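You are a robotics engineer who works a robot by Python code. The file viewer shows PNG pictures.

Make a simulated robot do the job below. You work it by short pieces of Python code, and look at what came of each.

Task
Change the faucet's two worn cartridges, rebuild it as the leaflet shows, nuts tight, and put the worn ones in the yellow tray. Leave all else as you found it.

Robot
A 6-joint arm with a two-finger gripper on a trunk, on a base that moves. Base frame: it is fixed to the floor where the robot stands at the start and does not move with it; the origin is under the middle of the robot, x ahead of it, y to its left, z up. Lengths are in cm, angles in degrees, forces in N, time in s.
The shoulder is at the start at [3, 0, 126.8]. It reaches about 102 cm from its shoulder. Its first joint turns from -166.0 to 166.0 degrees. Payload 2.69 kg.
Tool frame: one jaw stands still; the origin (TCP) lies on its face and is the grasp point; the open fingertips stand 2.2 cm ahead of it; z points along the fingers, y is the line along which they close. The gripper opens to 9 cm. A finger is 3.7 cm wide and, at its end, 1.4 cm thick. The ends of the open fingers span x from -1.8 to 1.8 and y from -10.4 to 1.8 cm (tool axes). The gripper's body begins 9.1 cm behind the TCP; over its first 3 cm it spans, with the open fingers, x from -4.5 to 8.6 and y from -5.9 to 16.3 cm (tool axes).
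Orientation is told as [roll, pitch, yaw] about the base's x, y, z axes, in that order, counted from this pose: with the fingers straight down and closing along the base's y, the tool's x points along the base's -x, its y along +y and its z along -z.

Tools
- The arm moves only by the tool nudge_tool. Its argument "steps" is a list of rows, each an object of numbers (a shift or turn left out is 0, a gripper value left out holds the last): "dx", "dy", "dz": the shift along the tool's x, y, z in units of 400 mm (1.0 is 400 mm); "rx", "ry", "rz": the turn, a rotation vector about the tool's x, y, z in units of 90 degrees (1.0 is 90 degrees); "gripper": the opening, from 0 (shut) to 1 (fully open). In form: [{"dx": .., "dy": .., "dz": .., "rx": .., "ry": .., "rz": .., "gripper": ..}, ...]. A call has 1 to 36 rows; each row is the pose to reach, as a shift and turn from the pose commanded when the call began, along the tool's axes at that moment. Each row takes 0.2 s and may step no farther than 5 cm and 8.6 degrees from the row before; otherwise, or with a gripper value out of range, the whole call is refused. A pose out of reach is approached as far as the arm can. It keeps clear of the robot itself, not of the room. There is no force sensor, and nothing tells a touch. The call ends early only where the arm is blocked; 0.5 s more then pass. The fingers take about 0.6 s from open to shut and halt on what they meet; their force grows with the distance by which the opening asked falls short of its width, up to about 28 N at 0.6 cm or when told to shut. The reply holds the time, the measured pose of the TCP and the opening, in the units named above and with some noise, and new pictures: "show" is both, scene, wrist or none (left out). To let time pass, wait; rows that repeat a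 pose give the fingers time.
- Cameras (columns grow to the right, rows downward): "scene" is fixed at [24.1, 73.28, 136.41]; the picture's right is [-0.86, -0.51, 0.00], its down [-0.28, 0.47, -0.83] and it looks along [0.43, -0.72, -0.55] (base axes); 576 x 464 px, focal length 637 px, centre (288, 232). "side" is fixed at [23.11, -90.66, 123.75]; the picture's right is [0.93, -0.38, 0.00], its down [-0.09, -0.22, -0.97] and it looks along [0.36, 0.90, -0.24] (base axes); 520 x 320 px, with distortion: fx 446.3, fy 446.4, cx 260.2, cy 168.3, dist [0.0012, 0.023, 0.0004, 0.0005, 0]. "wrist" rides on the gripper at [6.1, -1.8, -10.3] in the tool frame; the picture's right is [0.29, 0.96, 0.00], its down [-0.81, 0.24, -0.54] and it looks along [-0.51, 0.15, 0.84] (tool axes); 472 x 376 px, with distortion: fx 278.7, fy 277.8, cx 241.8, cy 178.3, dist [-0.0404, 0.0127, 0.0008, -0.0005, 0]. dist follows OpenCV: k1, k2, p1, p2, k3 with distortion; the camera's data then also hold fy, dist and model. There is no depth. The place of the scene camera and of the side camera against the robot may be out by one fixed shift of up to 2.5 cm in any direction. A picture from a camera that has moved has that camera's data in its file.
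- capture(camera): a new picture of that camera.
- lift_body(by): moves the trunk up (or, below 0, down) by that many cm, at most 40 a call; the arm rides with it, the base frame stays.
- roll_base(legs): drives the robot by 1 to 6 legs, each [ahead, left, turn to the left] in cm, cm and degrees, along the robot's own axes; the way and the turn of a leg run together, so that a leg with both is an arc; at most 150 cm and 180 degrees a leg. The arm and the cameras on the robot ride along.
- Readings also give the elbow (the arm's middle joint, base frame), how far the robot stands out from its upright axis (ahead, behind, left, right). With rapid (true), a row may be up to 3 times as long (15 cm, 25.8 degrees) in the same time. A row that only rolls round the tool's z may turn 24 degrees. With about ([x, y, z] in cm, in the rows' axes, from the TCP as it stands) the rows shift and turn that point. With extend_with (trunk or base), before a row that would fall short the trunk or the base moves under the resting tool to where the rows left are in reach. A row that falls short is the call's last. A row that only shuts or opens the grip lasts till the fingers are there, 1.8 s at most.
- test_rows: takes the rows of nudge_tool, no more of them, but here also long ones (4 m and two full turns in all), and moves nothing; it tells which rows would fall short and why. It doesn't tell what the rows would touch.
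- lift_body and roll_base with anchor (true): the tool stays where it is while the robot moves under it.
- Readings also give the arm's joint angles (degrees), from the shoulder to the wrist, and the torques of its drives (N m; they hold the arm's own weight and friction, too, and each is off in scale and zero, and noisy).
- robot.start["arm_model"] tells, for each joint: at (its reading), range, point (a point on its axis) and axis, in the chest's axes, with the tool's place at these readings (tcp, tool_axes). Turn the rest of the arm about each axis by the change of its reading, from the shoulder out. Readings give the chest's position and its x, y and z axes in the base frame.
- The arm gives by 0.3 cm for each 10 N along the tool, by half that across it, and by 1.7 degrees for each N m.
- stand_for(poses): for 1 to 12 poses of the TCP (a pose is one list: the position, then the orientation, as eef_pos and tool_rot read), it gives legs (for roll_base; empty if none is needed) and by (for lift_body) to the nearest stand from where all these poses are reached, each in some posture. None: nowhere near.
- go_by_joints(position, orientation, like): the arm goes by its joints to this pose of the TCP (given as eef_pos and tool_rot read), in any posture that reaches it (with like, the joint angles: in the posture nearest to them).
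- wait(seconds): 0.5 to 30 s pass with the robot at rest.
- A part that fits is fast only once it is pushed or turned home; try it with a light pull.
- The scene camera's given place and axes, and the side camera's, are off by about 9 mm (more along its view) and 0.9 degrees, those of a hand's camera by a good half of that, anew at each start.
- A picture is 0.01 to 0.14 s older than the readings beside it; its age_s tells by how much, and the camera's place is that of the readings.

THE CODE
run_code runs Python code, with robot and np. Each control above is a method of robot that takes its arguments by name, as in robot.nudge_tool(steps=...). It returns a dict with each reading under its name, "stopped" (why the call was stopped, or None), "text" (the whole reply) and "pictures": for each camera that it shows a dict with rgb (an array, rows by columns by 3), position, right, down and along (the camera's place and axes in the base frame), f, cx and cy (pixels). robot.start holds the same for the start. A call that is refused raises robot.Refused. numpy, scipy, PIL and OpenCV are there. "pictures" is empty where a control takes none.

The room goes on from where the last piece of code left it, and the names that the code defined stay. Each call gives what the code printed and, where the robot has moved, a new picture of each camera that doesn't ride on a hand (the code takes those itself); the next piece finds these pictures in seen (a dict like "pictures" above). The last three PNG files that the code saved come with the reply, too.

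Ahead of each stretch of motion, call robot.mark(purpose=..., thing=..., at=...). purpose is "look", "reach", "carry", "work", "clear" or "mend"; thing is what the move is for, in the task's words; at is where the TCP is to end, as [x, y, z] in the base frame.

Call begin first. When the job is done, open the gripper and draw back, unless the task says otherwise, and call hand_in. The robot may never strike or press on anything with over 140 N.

Request:
begin()

```text
The code runs in /workdir/runs/start0.
t: 0.0
eef_pos: [44.74, -18.53, 109.1]
tool_rot: [0.1, -0.1, 0.1]
width: 8.99
joint angles: [22.8, 28.6, 0.0, 116.9, -0.6, 35.2, -22.3]
joint torques: [-0.45, -25.77, -0.35, -7.46, -0.06, -0.41, -0.22]
elbow: [24.0, -8.98, 160.44]
trunk travel left (down, up): [-33.7, 20.3]
robot x, y, heading: [-0.06, -0.44, 0.0]
stands out: [52.2, 27.3, 27.0, 29.2]
chest position: [-1.7, -0.19, 127.01]
chest axes: [[0.9999, 0.0, 0.0143], [0.0, 1.0, 0.001], [-0.0143, -0.001, 0.9999]]
at 0 s; pictures: scene, side
```

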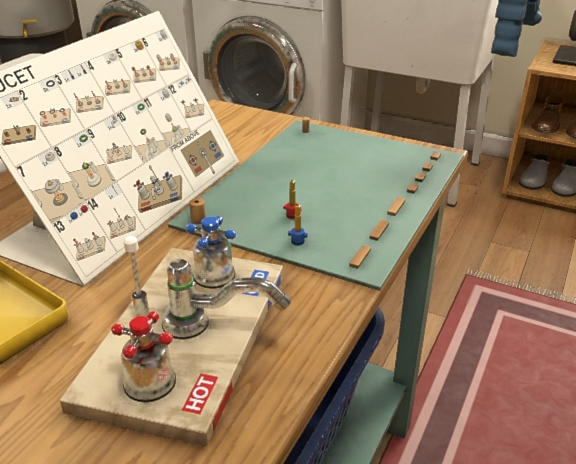

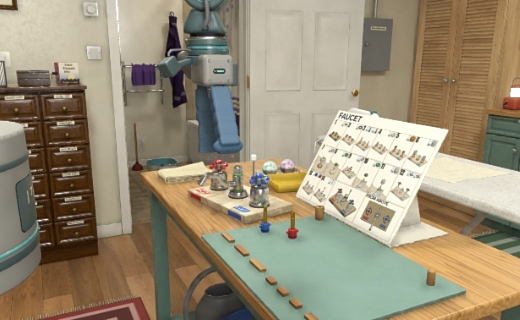

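```python
from PIL import Image
import cv2, json
print({k:(v if k not in('pictures',) else None) for k,v in robot.start.items()})
def save(pic,name,scale=2,crop=None):
    im=Image.fromarray(pic['rgb'] if isinstance(pic,dict) else pic)
    if crop: im=im.crop(crop)
    im=im.resize((int(im.width*scale),int(im.height*scale)),Image.LANCZOS); im.save(name)
P={}
for c in ['scene','side','wrist']:
    r=robot.capture(camera=c); P[c]=r['pictures'][c]
    print(c,{k:v for k,v in P[c].items() if k!='rgb'})
save(P['scene'],'a.png',4,(0,0,290,300))
save(P['side'],'b.png',4,(140,90,470,320))
save(P['wrist'],'c.png',2)
```

```text
{'stopped': None, 'text': 't: 0.0\neef_pos: [44.74, -18.53, 109.1]\ntool_rot: [0.1, -0.1, 0.1]\nwidth: 8.99\njoint angles: [22.8, 28.6, 0.0, 116.9, -0.6, 35.2, -22.3]\njoint torques: [-0.45, -25.77, -0.35, -7.46, -0.06, -0.41, -0.22]\nelbow: [24.0, -8.98, 160.44]\ntrunk travel left (down, up): [-33.7, 20.3]\nrobot x, y, heading: [-0.06, -0.44, 0.0]\nstands out: [52.2, 27.3, 27.0, 29.2]\nchest position: [-1.7, -0.19, 127.01]\nchest axes: [[0.9999, 0.0, 0.0143], [0.0, 1.0, 0.001], [-0.0143, -0.001, 0.9999]]', 't': 0.0, 'eef_pos': [44.74, -18.53, 109.1], 'tool_rot': [0.1, -0.1, 0.1], 'width': 8.99, 'joint angles': [22.8, 28.6, 0.0, 116.9, -0.6, 35.2, -22.3], 'joint torques': [-0.45, -25.77, -0.35, -7.46, -0.06, -0.41, -0.22], 'elbow': [24.0, -8.98, 160.44], 'trunk travel left (down, up)': [-33.7, 20.3], 'robot x, y, heading': [-0.06, -0.44, 0.0], 'stands out': [52.2, 27.3, 27.0, 29.2], 'chest position': [-1.7, -0.19, 127.01], 'chest axes': [[0.9999, 0.0, 0.0143], [0.0, 1.0, 0.001], [-0.0143, -0.001, 0.9999]], 'pictures': None, 'arm_model': {'at': [22.84, 28.65, 0.0, 116.88, -0.6, 35.16, -22.34], 'range': [[-164.0, 164.0], [-84.0, 118.0], [0.0, 0.0], [2.0, 147.0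], [-164.0, 164.0], [-115.0, 115.0], [-172.0, 172.0]], 'point': [[4.57, 0.11, -17.55], [4.82, 0.13, -0.24], [10.35, -2.13, 10.36], [26.42, -8.74, 33.16], [35.56, -12.64, 25.4], [48.54, -18.25, 4.22], [48.35, -18.27, -2.77]], 'axis': [[-0.0143, -0.001, -0.9999], [0.3881, 0.9216, -0.0065], [0.0, 0.0, 0.0], [0.3881, 0.9216, -0.0065], [0.5098, -0.2205, -0.8315], [0.38, 0.9249, -0.0123], [-0.0277, -0.0019, -0.9996]], 'slides': [False, False, False, False, False, False, False], 'tcp': [47.88, -18.3, -19.57], 'tool_axes': [[-0.9996, 0.0001, 0.0277], [0.0001, 1.0, -0.0019], [-0.0277, -0.0019, -0.9996]]}}
scene {'position': array([ 24.1 ,  73.28, 136.41]), 'right': array([-0.8588, -0.5123,  0.    ]), 'down': array([-0.2825,  0.4736, -0.8342]), 'along': array([ 0.4274, -0.7164, -0.5514]), 'f': 637.4, 'cx': 288.0, 'cy': 232.0, 'age_s': 0.094}
side {'position': array([ 23.11, -90.66, 123.75]), 'right': array([ 0.927 , -0.3751,  0.    ]), 'down': array([-0.09  , -0.2224, -0.9708]), 'along': array([ 0.3641,  0.8999, -0.2399]), 'f': 446.3, 'cx': 260.2, 'cy': 168.3, 'fy': 446.4, 'dist': array([0.0012, 0.023 , 0.0004, 0.0005, 0.    ]), 'model': 'radial', 'age_s': 0.121}
wrist {'position': array([ 38.63, -20.34, 119.12]), 'right': array([-0.2881,  0.9576,  0.0014]), 'down': array([0.8073, 0.2422, 0.5381]), 'along': array([ 0.5149,  0.1562, -0.8429]), 'f': 278.7, 'cx': 241.8, 'cy': 178.3, 'fy': 277.8, 'dist': array([-0.0404,  0.0127,  0.0008, -0.0005,  0.    ]), 'model': 'radial', 'age_s': 0.099}
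at 0 s; pictures: a.png, b.png, c.png
```

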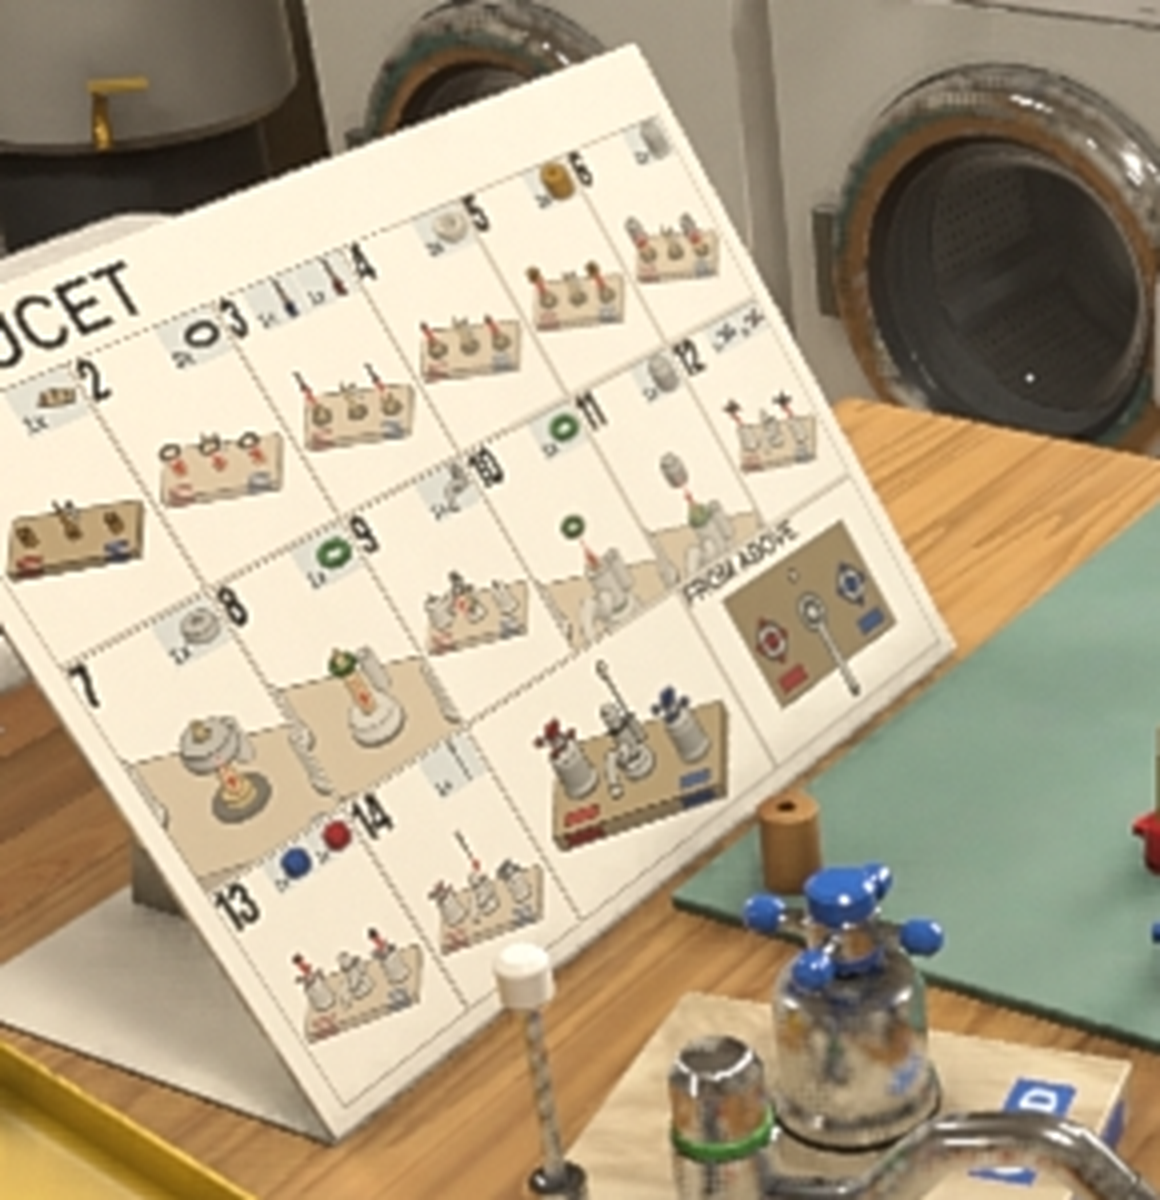

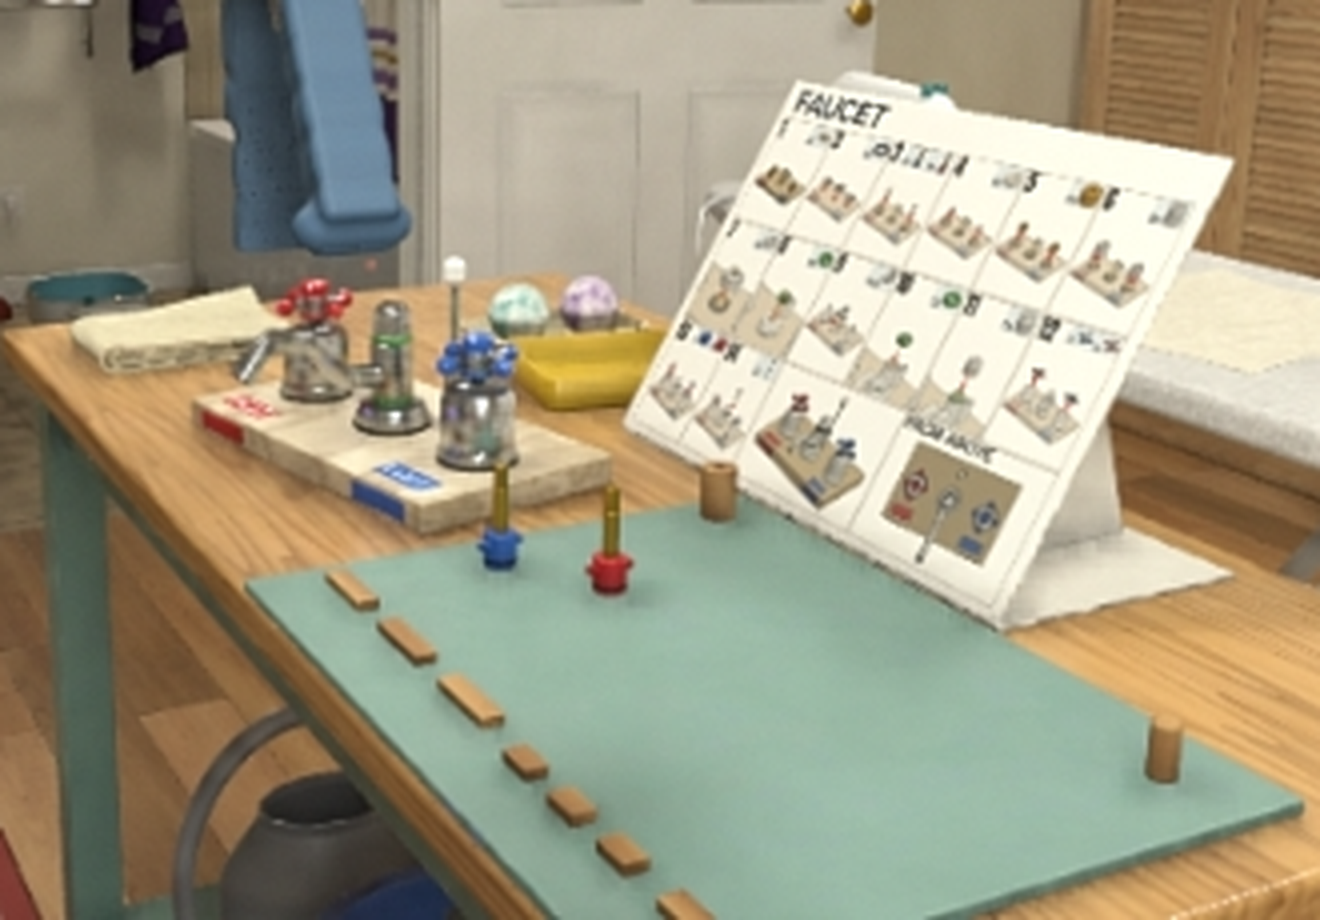

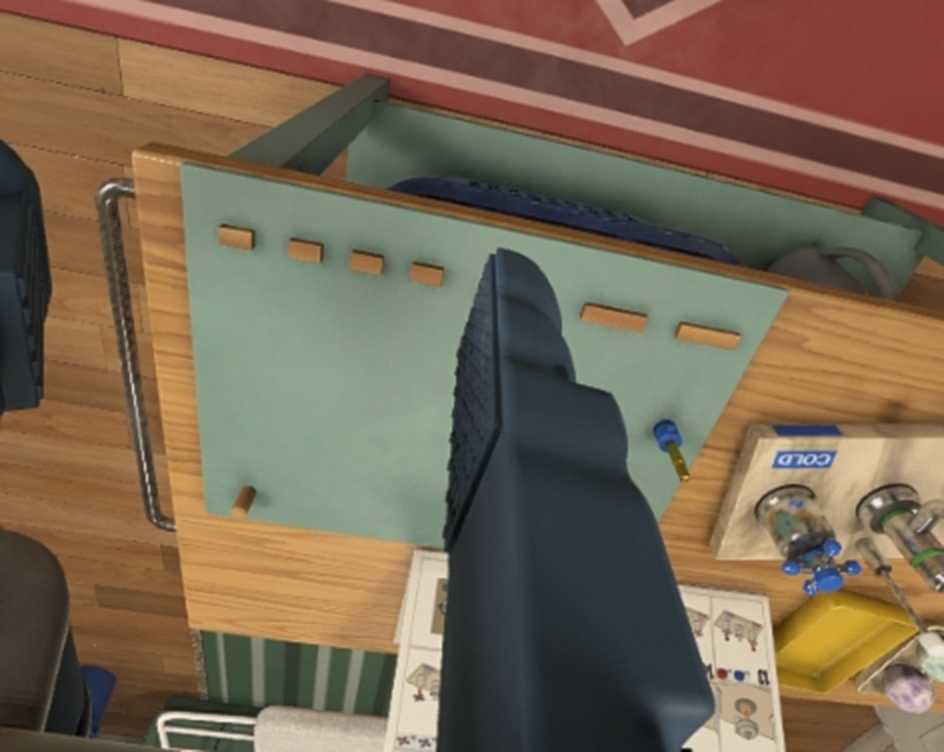

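```python
def avgcap(c,n=8):
    ims=[]
    for i in range(n):
        r=robot.capture(camera=c); p=r['pictures'][c]; ims.append(p['rgb'].astype(float))
    p=dict(p); p['rgb']=np.clip(np.mean(ims,0)+.5,0,255).astype(np.uint8); p['eef']=r.get('eef_pos'); p['rot']=r.get('tool_rot')
    return p
for c in ['scene','side','wrist']: P[c]=avgcap(c)
print(r.keys())
save(P['scene'],'a.png',5,(50,190,310,450))
save(P['side'],'b.png',5,(140,0,340,250))
save(P['scene'],'c.png',6,(160,100,400,300))
```

```text
dict_keys(['stopped', 'text', 'taken', 'pictures'])
at 0 s; pictures: a.png, b.png, c.png
```

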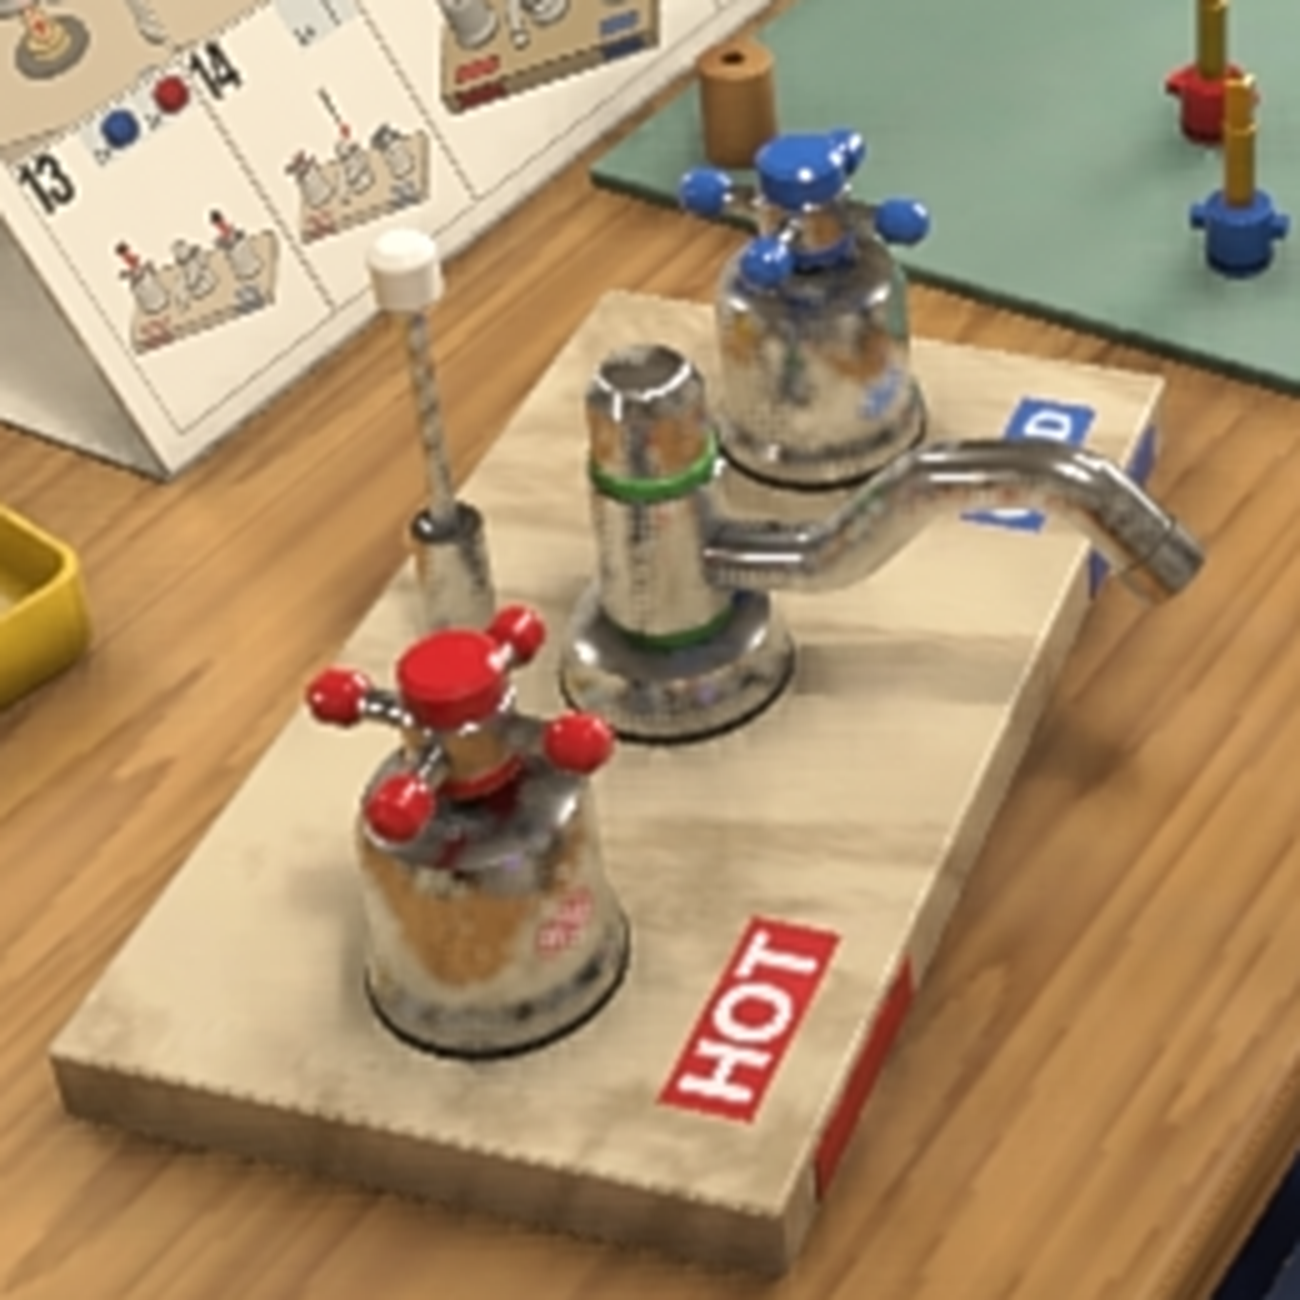

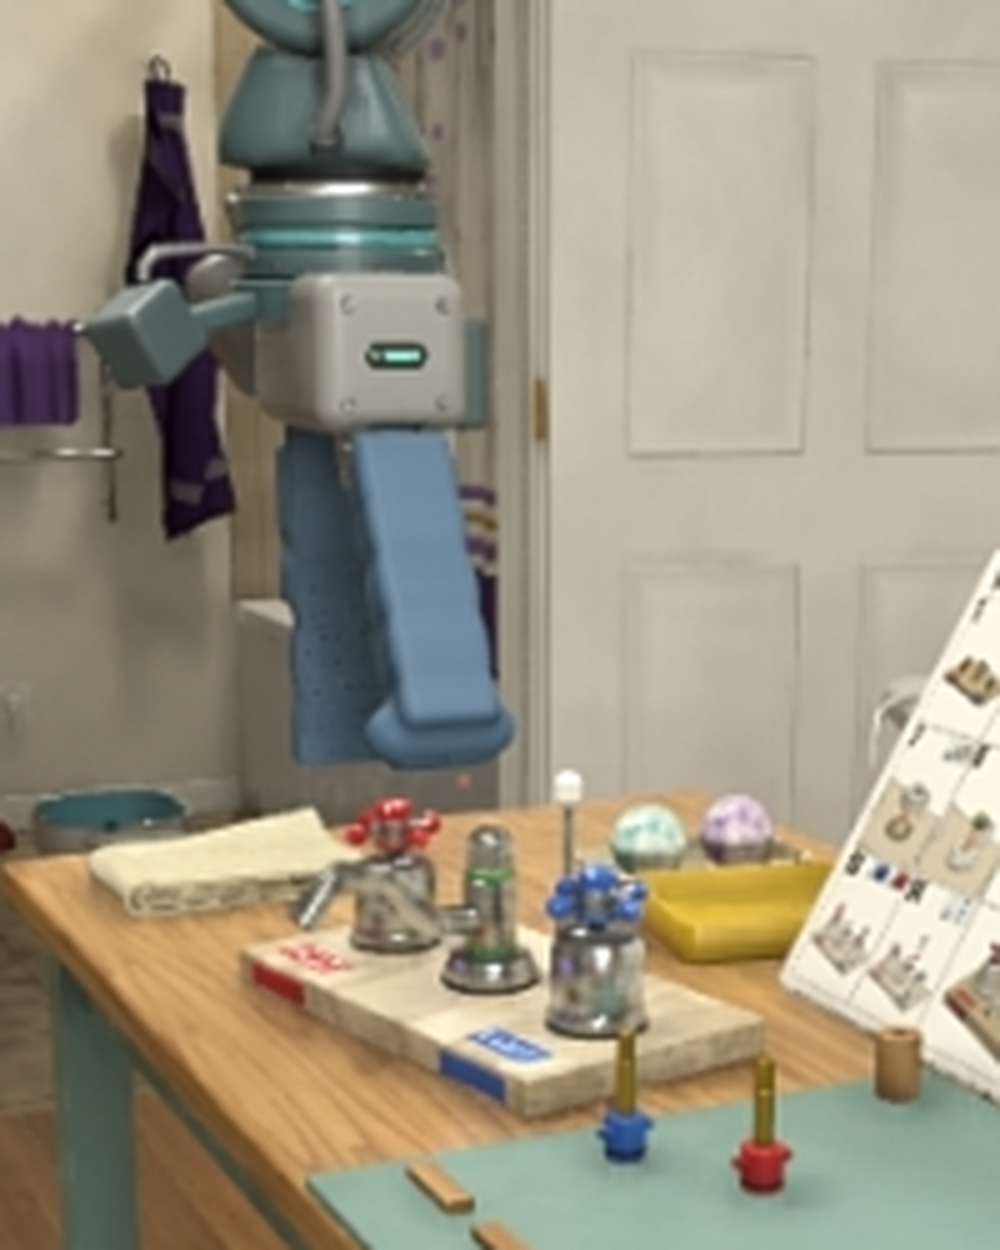

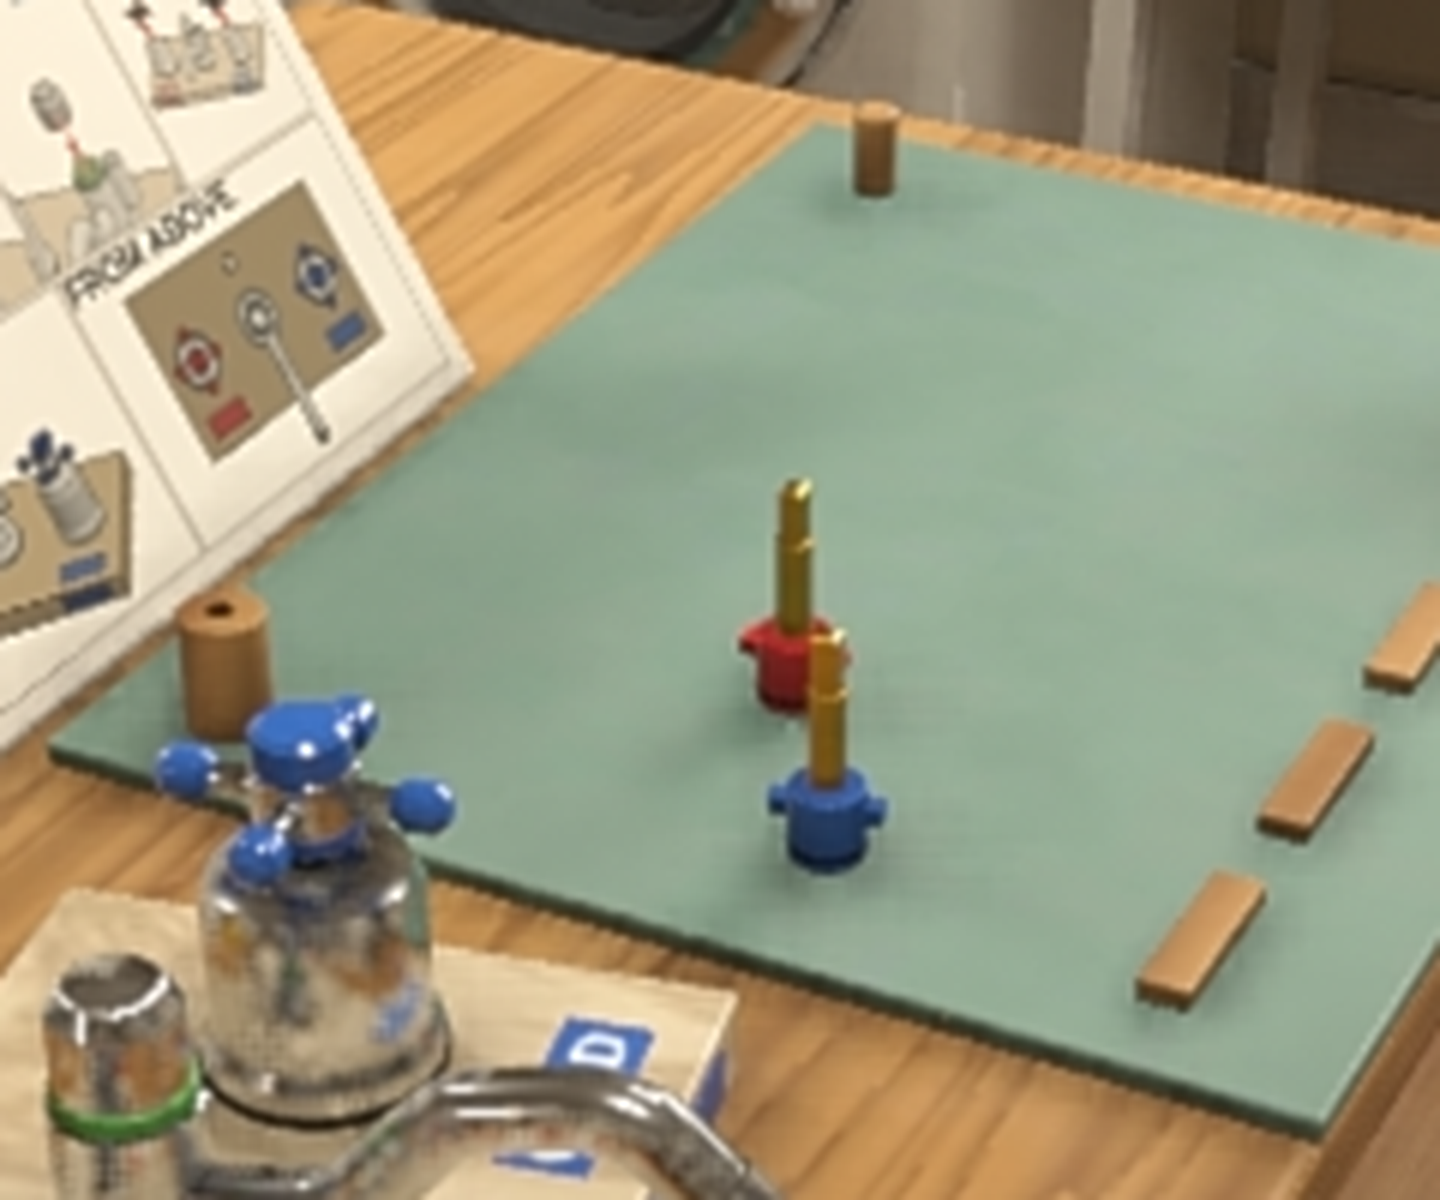

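```python
from scipy.spatial.transform import Rotation as Rot
from scipy.optimize import least_squares
np.set_printoptions(precision=2,suppress=True,linewidth=160)
def Kd(p):
    return np.array([[p['f'],0,p['cx']],[0,p.get('fy',p['f']),p['cy']],[0,0,1.]]), np.array(p.get('dist',np.zeros(5)),float)
def camR(p):
    M=np.array([p['right'],p['down'],p['along']],float); u,s,vt=np.linalg.svd(M); return u@vt
def proj(p,X):
    X=np.atleast_2d(np.array(X,float)); K,d=Kd(p); Xc=(X-p['position'])@camR(p).T
    x=Xc[:,0]/Xc[:,2]; y=Xc[:,1]/Xc[:,2]; r2=x*x+y*y; rad=1+d[0]*r2+d[1]*r2*r2+d[4]*r2**3
    xd=x*rad+2*d[2]*x*y+d[3]*(r2+2*x*x); yd=y*rad+d[2]*(r2+2*y*y)+2*d[3]*x*y
    return np.stack([K[0,0]*xd+K[0,2],K[1,1]*yd+K[1,2]],1)
def ray(p,uv):
    K,d=Kd(p); n=cv2.undistortPoints(np.array([[uv]],float),K,d)[0,0]
    v=camR(p).T@np.array([n[0],n[1],1.]); return np.array(p['position'],float),v/np.linalg.norm(v)
def tri(obs):
    A=np.zeros((3,3));b=np.zeros(3);rs=[ray(p,uv) for p,uv in obs]
    for o,v in rs:
        M=np.eye(3)-np.outer(v,v);A+=M;b+=M@o
    X=np.linalg.solve(A,b)
    return X,[round(float(np.linalg.norm(np.cross(X-o,v))),2) for o,v in rs]
def onz(p,uv,z):
    o,v=ray(p,uv); return o+v*(z-o[2])/v[2]
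S,D,W=P['scene'],P['side'],P['wrist']
F={'redcap':((140,323.6),(218.6,161),None),'bluecap':((210,221),(259.6,176),(412.5,290)),'knob':((130.6,239),(253.6,155),None),
'spoutcap':((179,264),(238,166),None),'nbtop':((298,205.8),(265.2,206),(342.5,238.5)),'nrtop':((292.5,180.5),(293,212),None),
'matc':((380.5,287),(201.8,235.6),(394,145.5)),'post2':((306,118.5),(431.2,271),(119.5,255)),'post1':((196.7,201.5),(319.6,206.5),None),
'boardFR':((282.7,265.6),(244.5,215.5),(376,212.5)),'boardBR':((171.5,248.5),(292.6,204.6),(356,279)),'boardFL':((207,433),(188.4,189.6),None),
'matc2':((465,153),None,(91,82.5)),'matc3':((297.5,121),(465.5,291),(103,256.5))}
for k,o in F.items():
    ob=[(p,uv) for p,uv in zip((S,D,W),o) if uv is not None]
    print(k,*tri(ob))
# flatten leaflet
def flat(p,quad,size):
    H=cv2.getPerspectiveTransform(np.float32(quad),np.float32([[0,0],[size[0],0],[size[0],size[1]],[0,size[1]]]))
    return cv2.warpPerspective(p['rgb'],H,size,flags=cv2.INTER_LANCZOS4)
Image.fromarray(flat(S,[(-50,91),(158.5,11),(239,162.5),(83,284)],(1500,1200))).save('a.png')
Image.fromarray(flat(D,[(339.5,110),(448.5,129),(390,246),(296,196)],(1200,960))).save('b.png')
```

```text
redcap [61.84 39.08 92.9 ] [0.19, 0.19]
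bluecap [68.   18.42 91.95] [0.52, 0.98, 0.95]
knob [70.21 30.88 95.69] [0.07, 0.07]
spoutcap [64.73 29.3  93.19] [0.12, 0.12]
nbtop [63.35  3.97 88.51] [0.37, 0.71, 0.68]
nrtop [67.69 -1.32 88.68] [0.15, 0.15]
matc [48.52  7.28 81.9 ] [0.28, 0.95, 0.96]
post2 [ 82.09 -30.72  84.63] [0.34, 0.24, 0.42]
post1 [79.82  7.43 85.72] [0.12, 0.12]
boardFR [60.98 11.47 83.31] [0.75, 1.27, 1.31]
boardBR [77.17 16.46 83.27] [0.47, 0.88, 0.9]
boardFL [52.55 41.15 84.14] [0.23, 0.23]
matc2 [ 51.47 -36.11  83.19] [0.7, 0.7]
matc3 [ 86.68 -34.79  81.72] [0.41, 0.35, 0.54]
at 0 s; pictures: a.png, b.png
```

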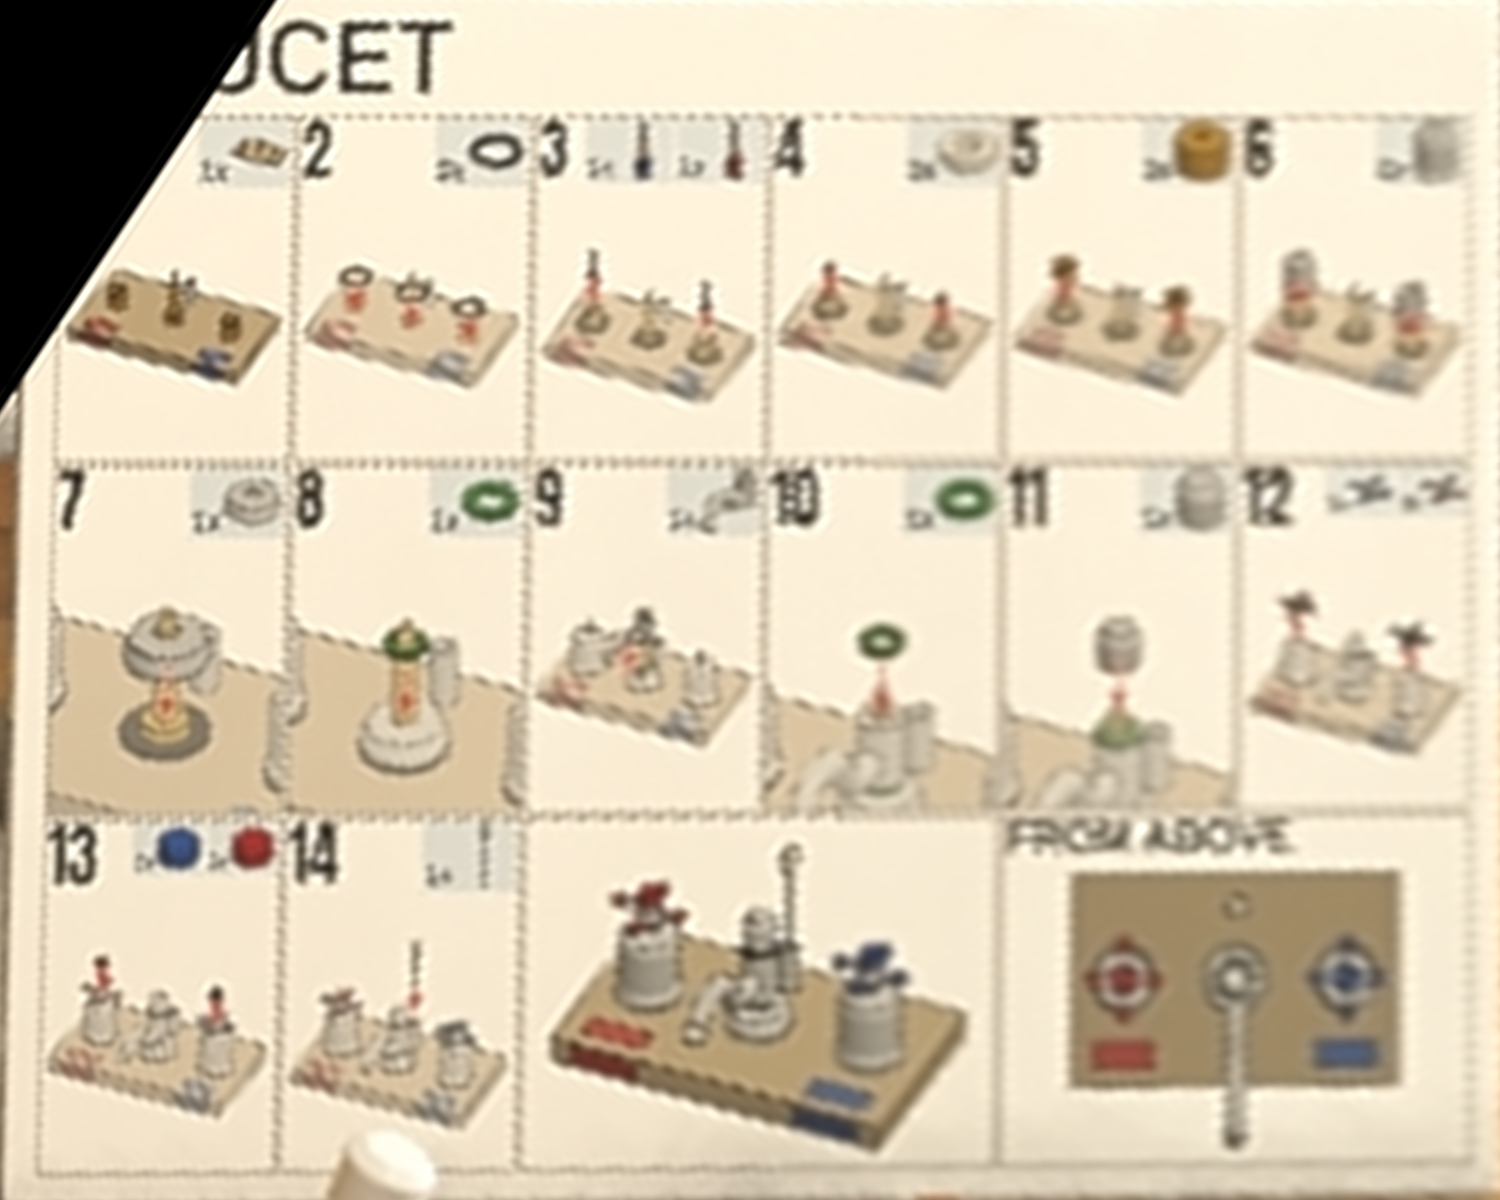

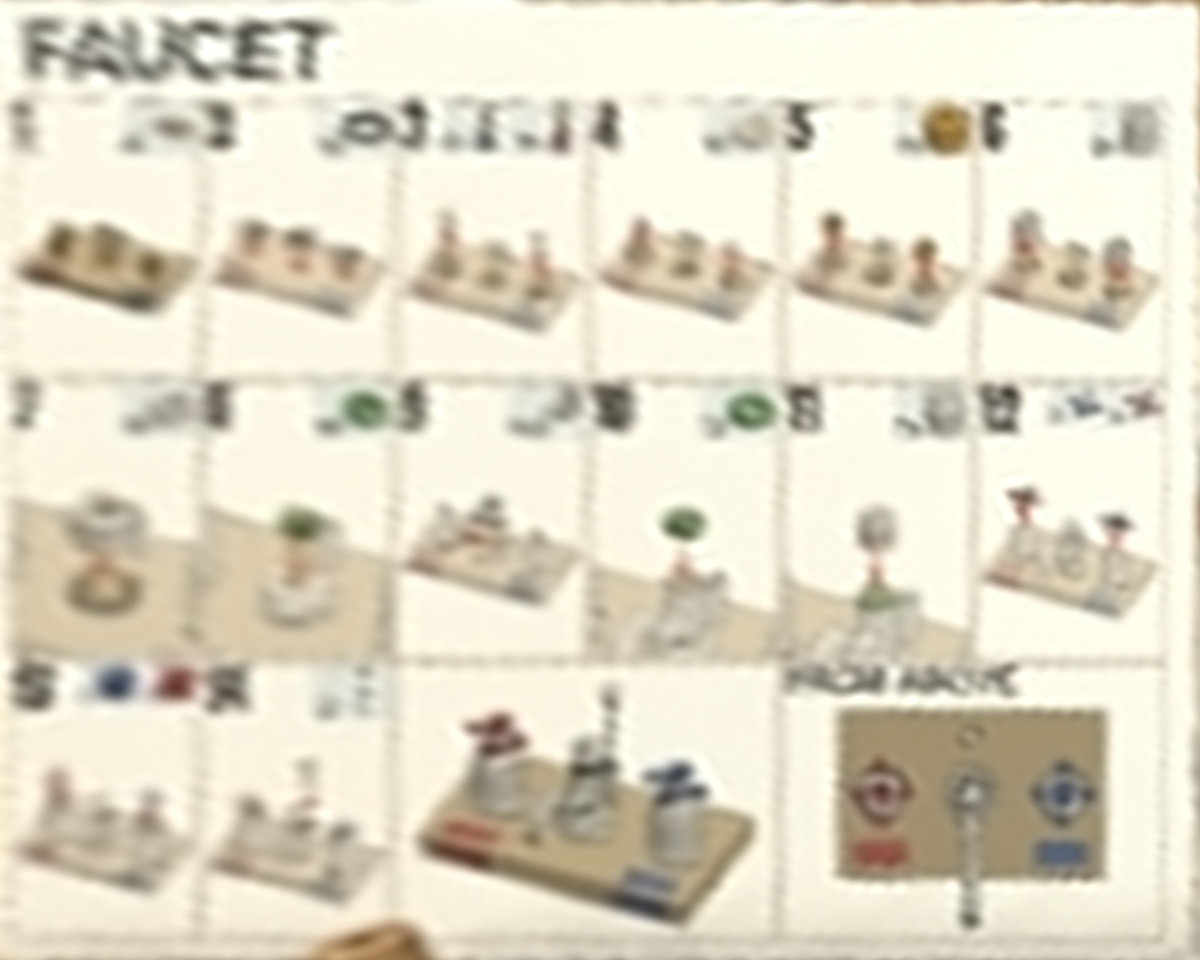

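```python
save(S,'a.png',8,(470,0,576,80))
save(W,'b.png',2.5)
save(D,'c.png',8,(140,40,270,170))
print('tray', onz(S,(66,305),85), onz(S,(0,262),85), onz(D,(273,176),85),onz(W,(418,297),85),onz(W,(458,312),85),onz(W,(415,345),85),onz(W,(386,338),85))
print(robot.stand_for(poses=[[62,39,88,0,0,0],[68,18,88,0,0,0],[85,42,90,0,0,0],[55,-20,85,0,0,0]]))
```

```text
tray [79.26 34.84 85.  ] [93.91 33.01 85.  ] [81.86 43.01 85.  ] [76.84 29.04 85.  ] [79.1  41.14 85.  ] [93.78 40.65 85.  ] [92.76 31.72 85.  ]
{'stopped': None, 'text': 'legs: [[22.5, 22.5, 0.0]]\nby: 0.0', 'legs': [[22.5, 22.5, 0.0]], 'by': 0.0, 'pictures': {}}
at 0 s; pictures: scene, side, a.png, b.png, c.png
```

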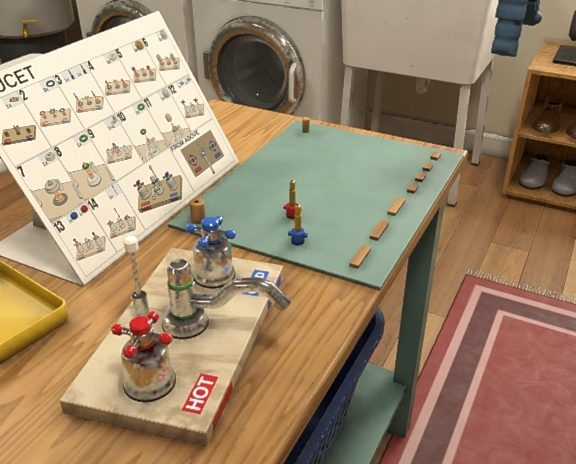

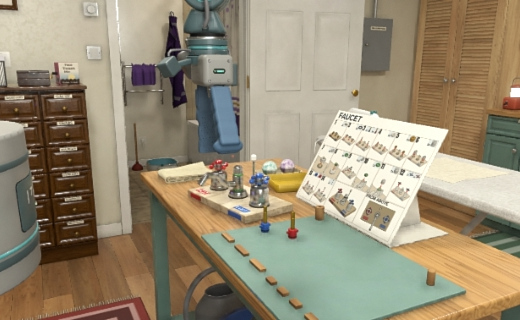

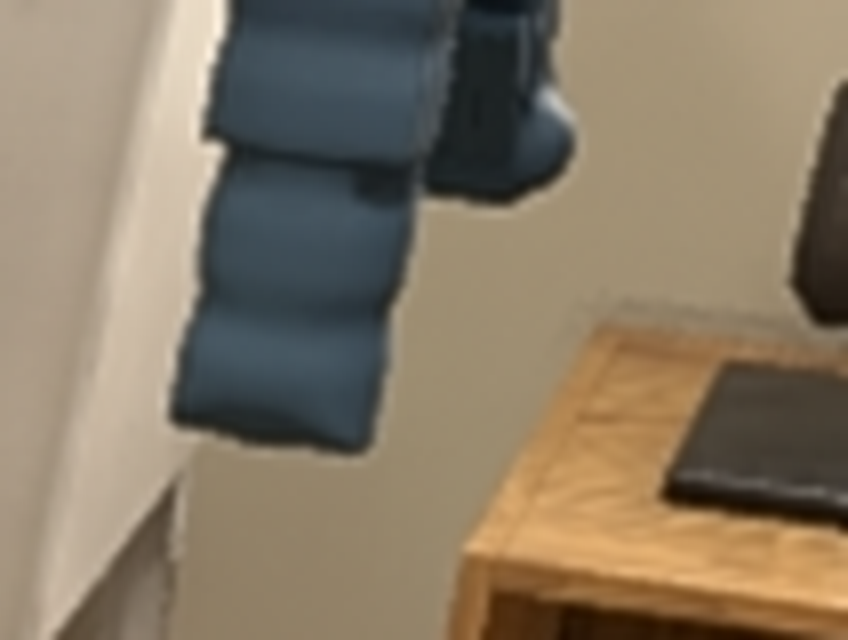

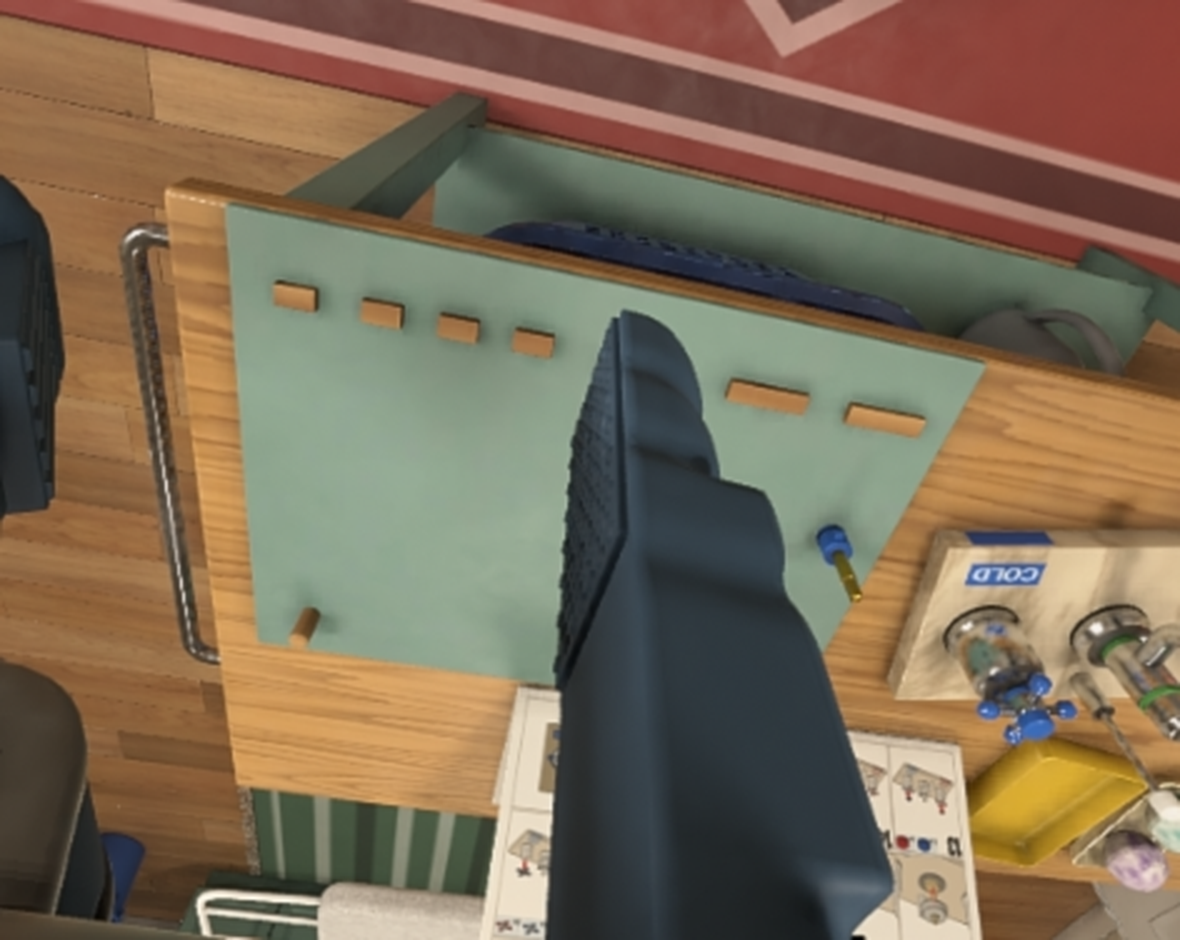

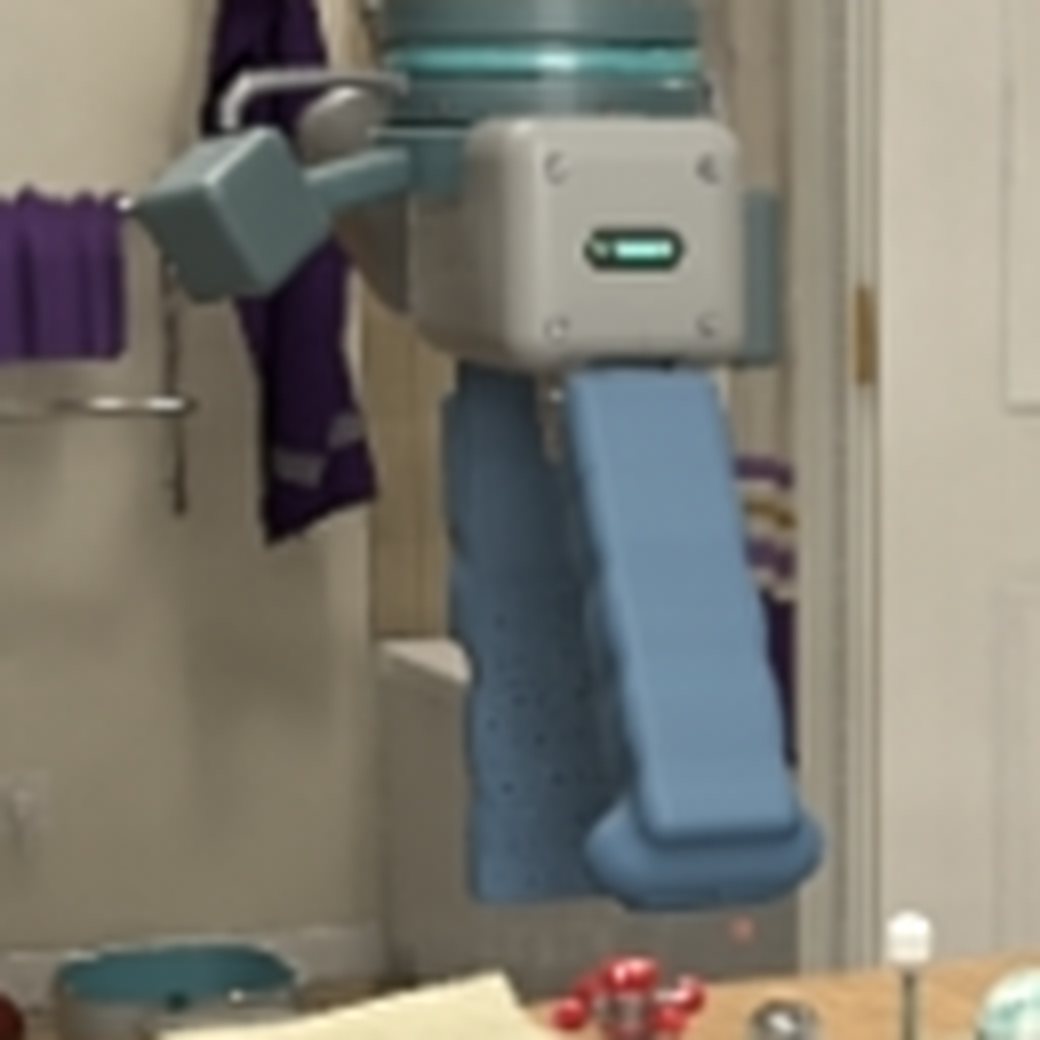

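```python
R0=np.diag([-1.,1,-1])
def Rof(rpy): return Rot.from_euler('xyz',rpy,degrees=True).as_matrix()@R0
def rpyof(R): return Rot.from_matrix(R@R0).as_euler('xyz',degrees=True)
ps=[];al=[]
for i in range(12):
    r=robot.capture(camera='wrist'); p=r['pictures']['wrist']; ps.append(p['position']); al.append(np.r_[p['along'],p['right']])
print(r['text'],r['taken']); print(np.array(ps)); print(np.std(al,0)*57.3)
Rt=Rof(robot.start['tool_rot']); pt=np.array(robot.start['eef_pos'])
print(np.round(Rt.T@(np.mean(ps,0)-pt),3)); print(np.round(camR(p)@Rt,4).tolist())
print('fixed tip',tri([(S,(503.7,54.4)),(D,(210,152.5))]),'moving',tri([(S,(530,25)),(D,(228.7,153))]))
print(proj(S,[pt+Rt@[0,0.7,2.2],pt+Rt@[0,-9.7,2.2]]),proj(D,[pt+Rt@[0,0.7,2.2],pt+Rt@[0,-9.7,2.2]]))
print(proj(W,[pt+Rt@np.array(v) for v in ([1.8,0,2.2],[-1.8,0,2.2],[0,0,0],[1.8,-9,2.2],[-1.8,-9,2.2])]))
```

```text
taken 
[[ 38.63 -20.34 119.12]
 [ 38.63 -20.34 119.12]
 [ 38.63 -20.34 119.12]
 [ 38.63 -20.34 119.12]
 [ 38.63 -20.34 119.12]
 [ 38.63 -20.34 119.12]
 [ 38.63 -20.34 119.12]
 [ 38.63 -20.34 119.12]
 [ 38.63 -20.34 119.12]
 [ 38.63 -20.34 119.12]
 [ 38.63 -20.34 119.12]
 [ 38.63 -20.34 119.12]]
[0. 0. 0. 0. 0. 0.]
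[  6.1   -1.78 -10.03]
[[0.2865, 0.9581, -0.0002], [-0.8087, 0.2417, -0.5363], [-0.5137, 0.1538, 0.8441]]
fixed tip (array([ 43.3 , -17.76, 107.98]), [0.01, 0.01]) moving (array([ 42.85, -28.75, 109.8 ]), [0.37, 0.37])
[[492.19  60.17]
 [511.21  41.26]] [[218.35 158.  ]
 [238.27 171.85]]
[[252.08 120.82]
 [231.2  183.14]
 [240.83 177.82]
 [ 47.2   63.51]
 [ 52.14 138.89]]
at 0 s; pictures: none, as the robot has not moved
```

```python
LOG=[]   # wrist/scene pictures with readings
def rd(r,keys=('t','eef_pos','tool_rot','width','joint angles','joint torques','stopped')):
    print(' | '.join(f"{k}={r.get(k)}" for k in keys))
LOG.append(dict(name='start',wrist=W,scene=S,side=D,pos=np.array(robot.start['eef_pos']),rot=np.array(robot.start['tool_rot'])))
robot.mark(purpose='reach',thing='blue cap of the faucet',at=[57.7,-4.5,109.1])
r=robot.roll_base(legs=[[13,14.4,0]])
print(r['text'])
def snap(name,r,n=4):
    e=dict(name=name,pos=np.array(r['eef_pos']),rot=np.array(r['tool_rot']),width=r['width'])
    for c in ('wrist','scene','side'): e[c]=avgcap(c,n)
    LOG.append(e); return e
e=snap('rolled',r)
print(Rof(e['rot']).T@(e['wrist']['position']-e['pos']), np.round(camR(e['wrist'])@Rof(e['rot']),4).tolist())
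save(e['wrist'],'a.png',3)
```

```text
t: 1.9
eef_pos: [57.68, -4.4, 108.67]
tool_rot: [0.1, 0.1, -0.1]
width: 8.99
joint angles: [23.8, 26.6, 0.0, 120.0, 0.1, 33.4, -23.9]
joint torques: [-0.11, -25.63, -0.37, -7.01, -0.14, -0.31, -0.12]
elbow: [35.67, 5.31, 161.57]
trunk travel left (down, up): [-33.7, 20.3]
robot x, y, heading: [12.51, 14.03, -0.4]
stands out: [52.5, 27.0, 27.0, 29.2]
chest position: [13.11, 14.17, 127.24]
chest axes: [[1.0, -0.0019, -0.0029], [0.0019, 1.0, 0.0008], [0.0029, -0.0008, 1.0]]
[  6.14  -1.77 -10.25] [[0.2874, 0.9578, 0.0016], [-0.8086, 0.2436, -0.5355], [-0.5133, 0.1526, 0.8445]]
at 2 s; pictures: scene, side, a.png
```

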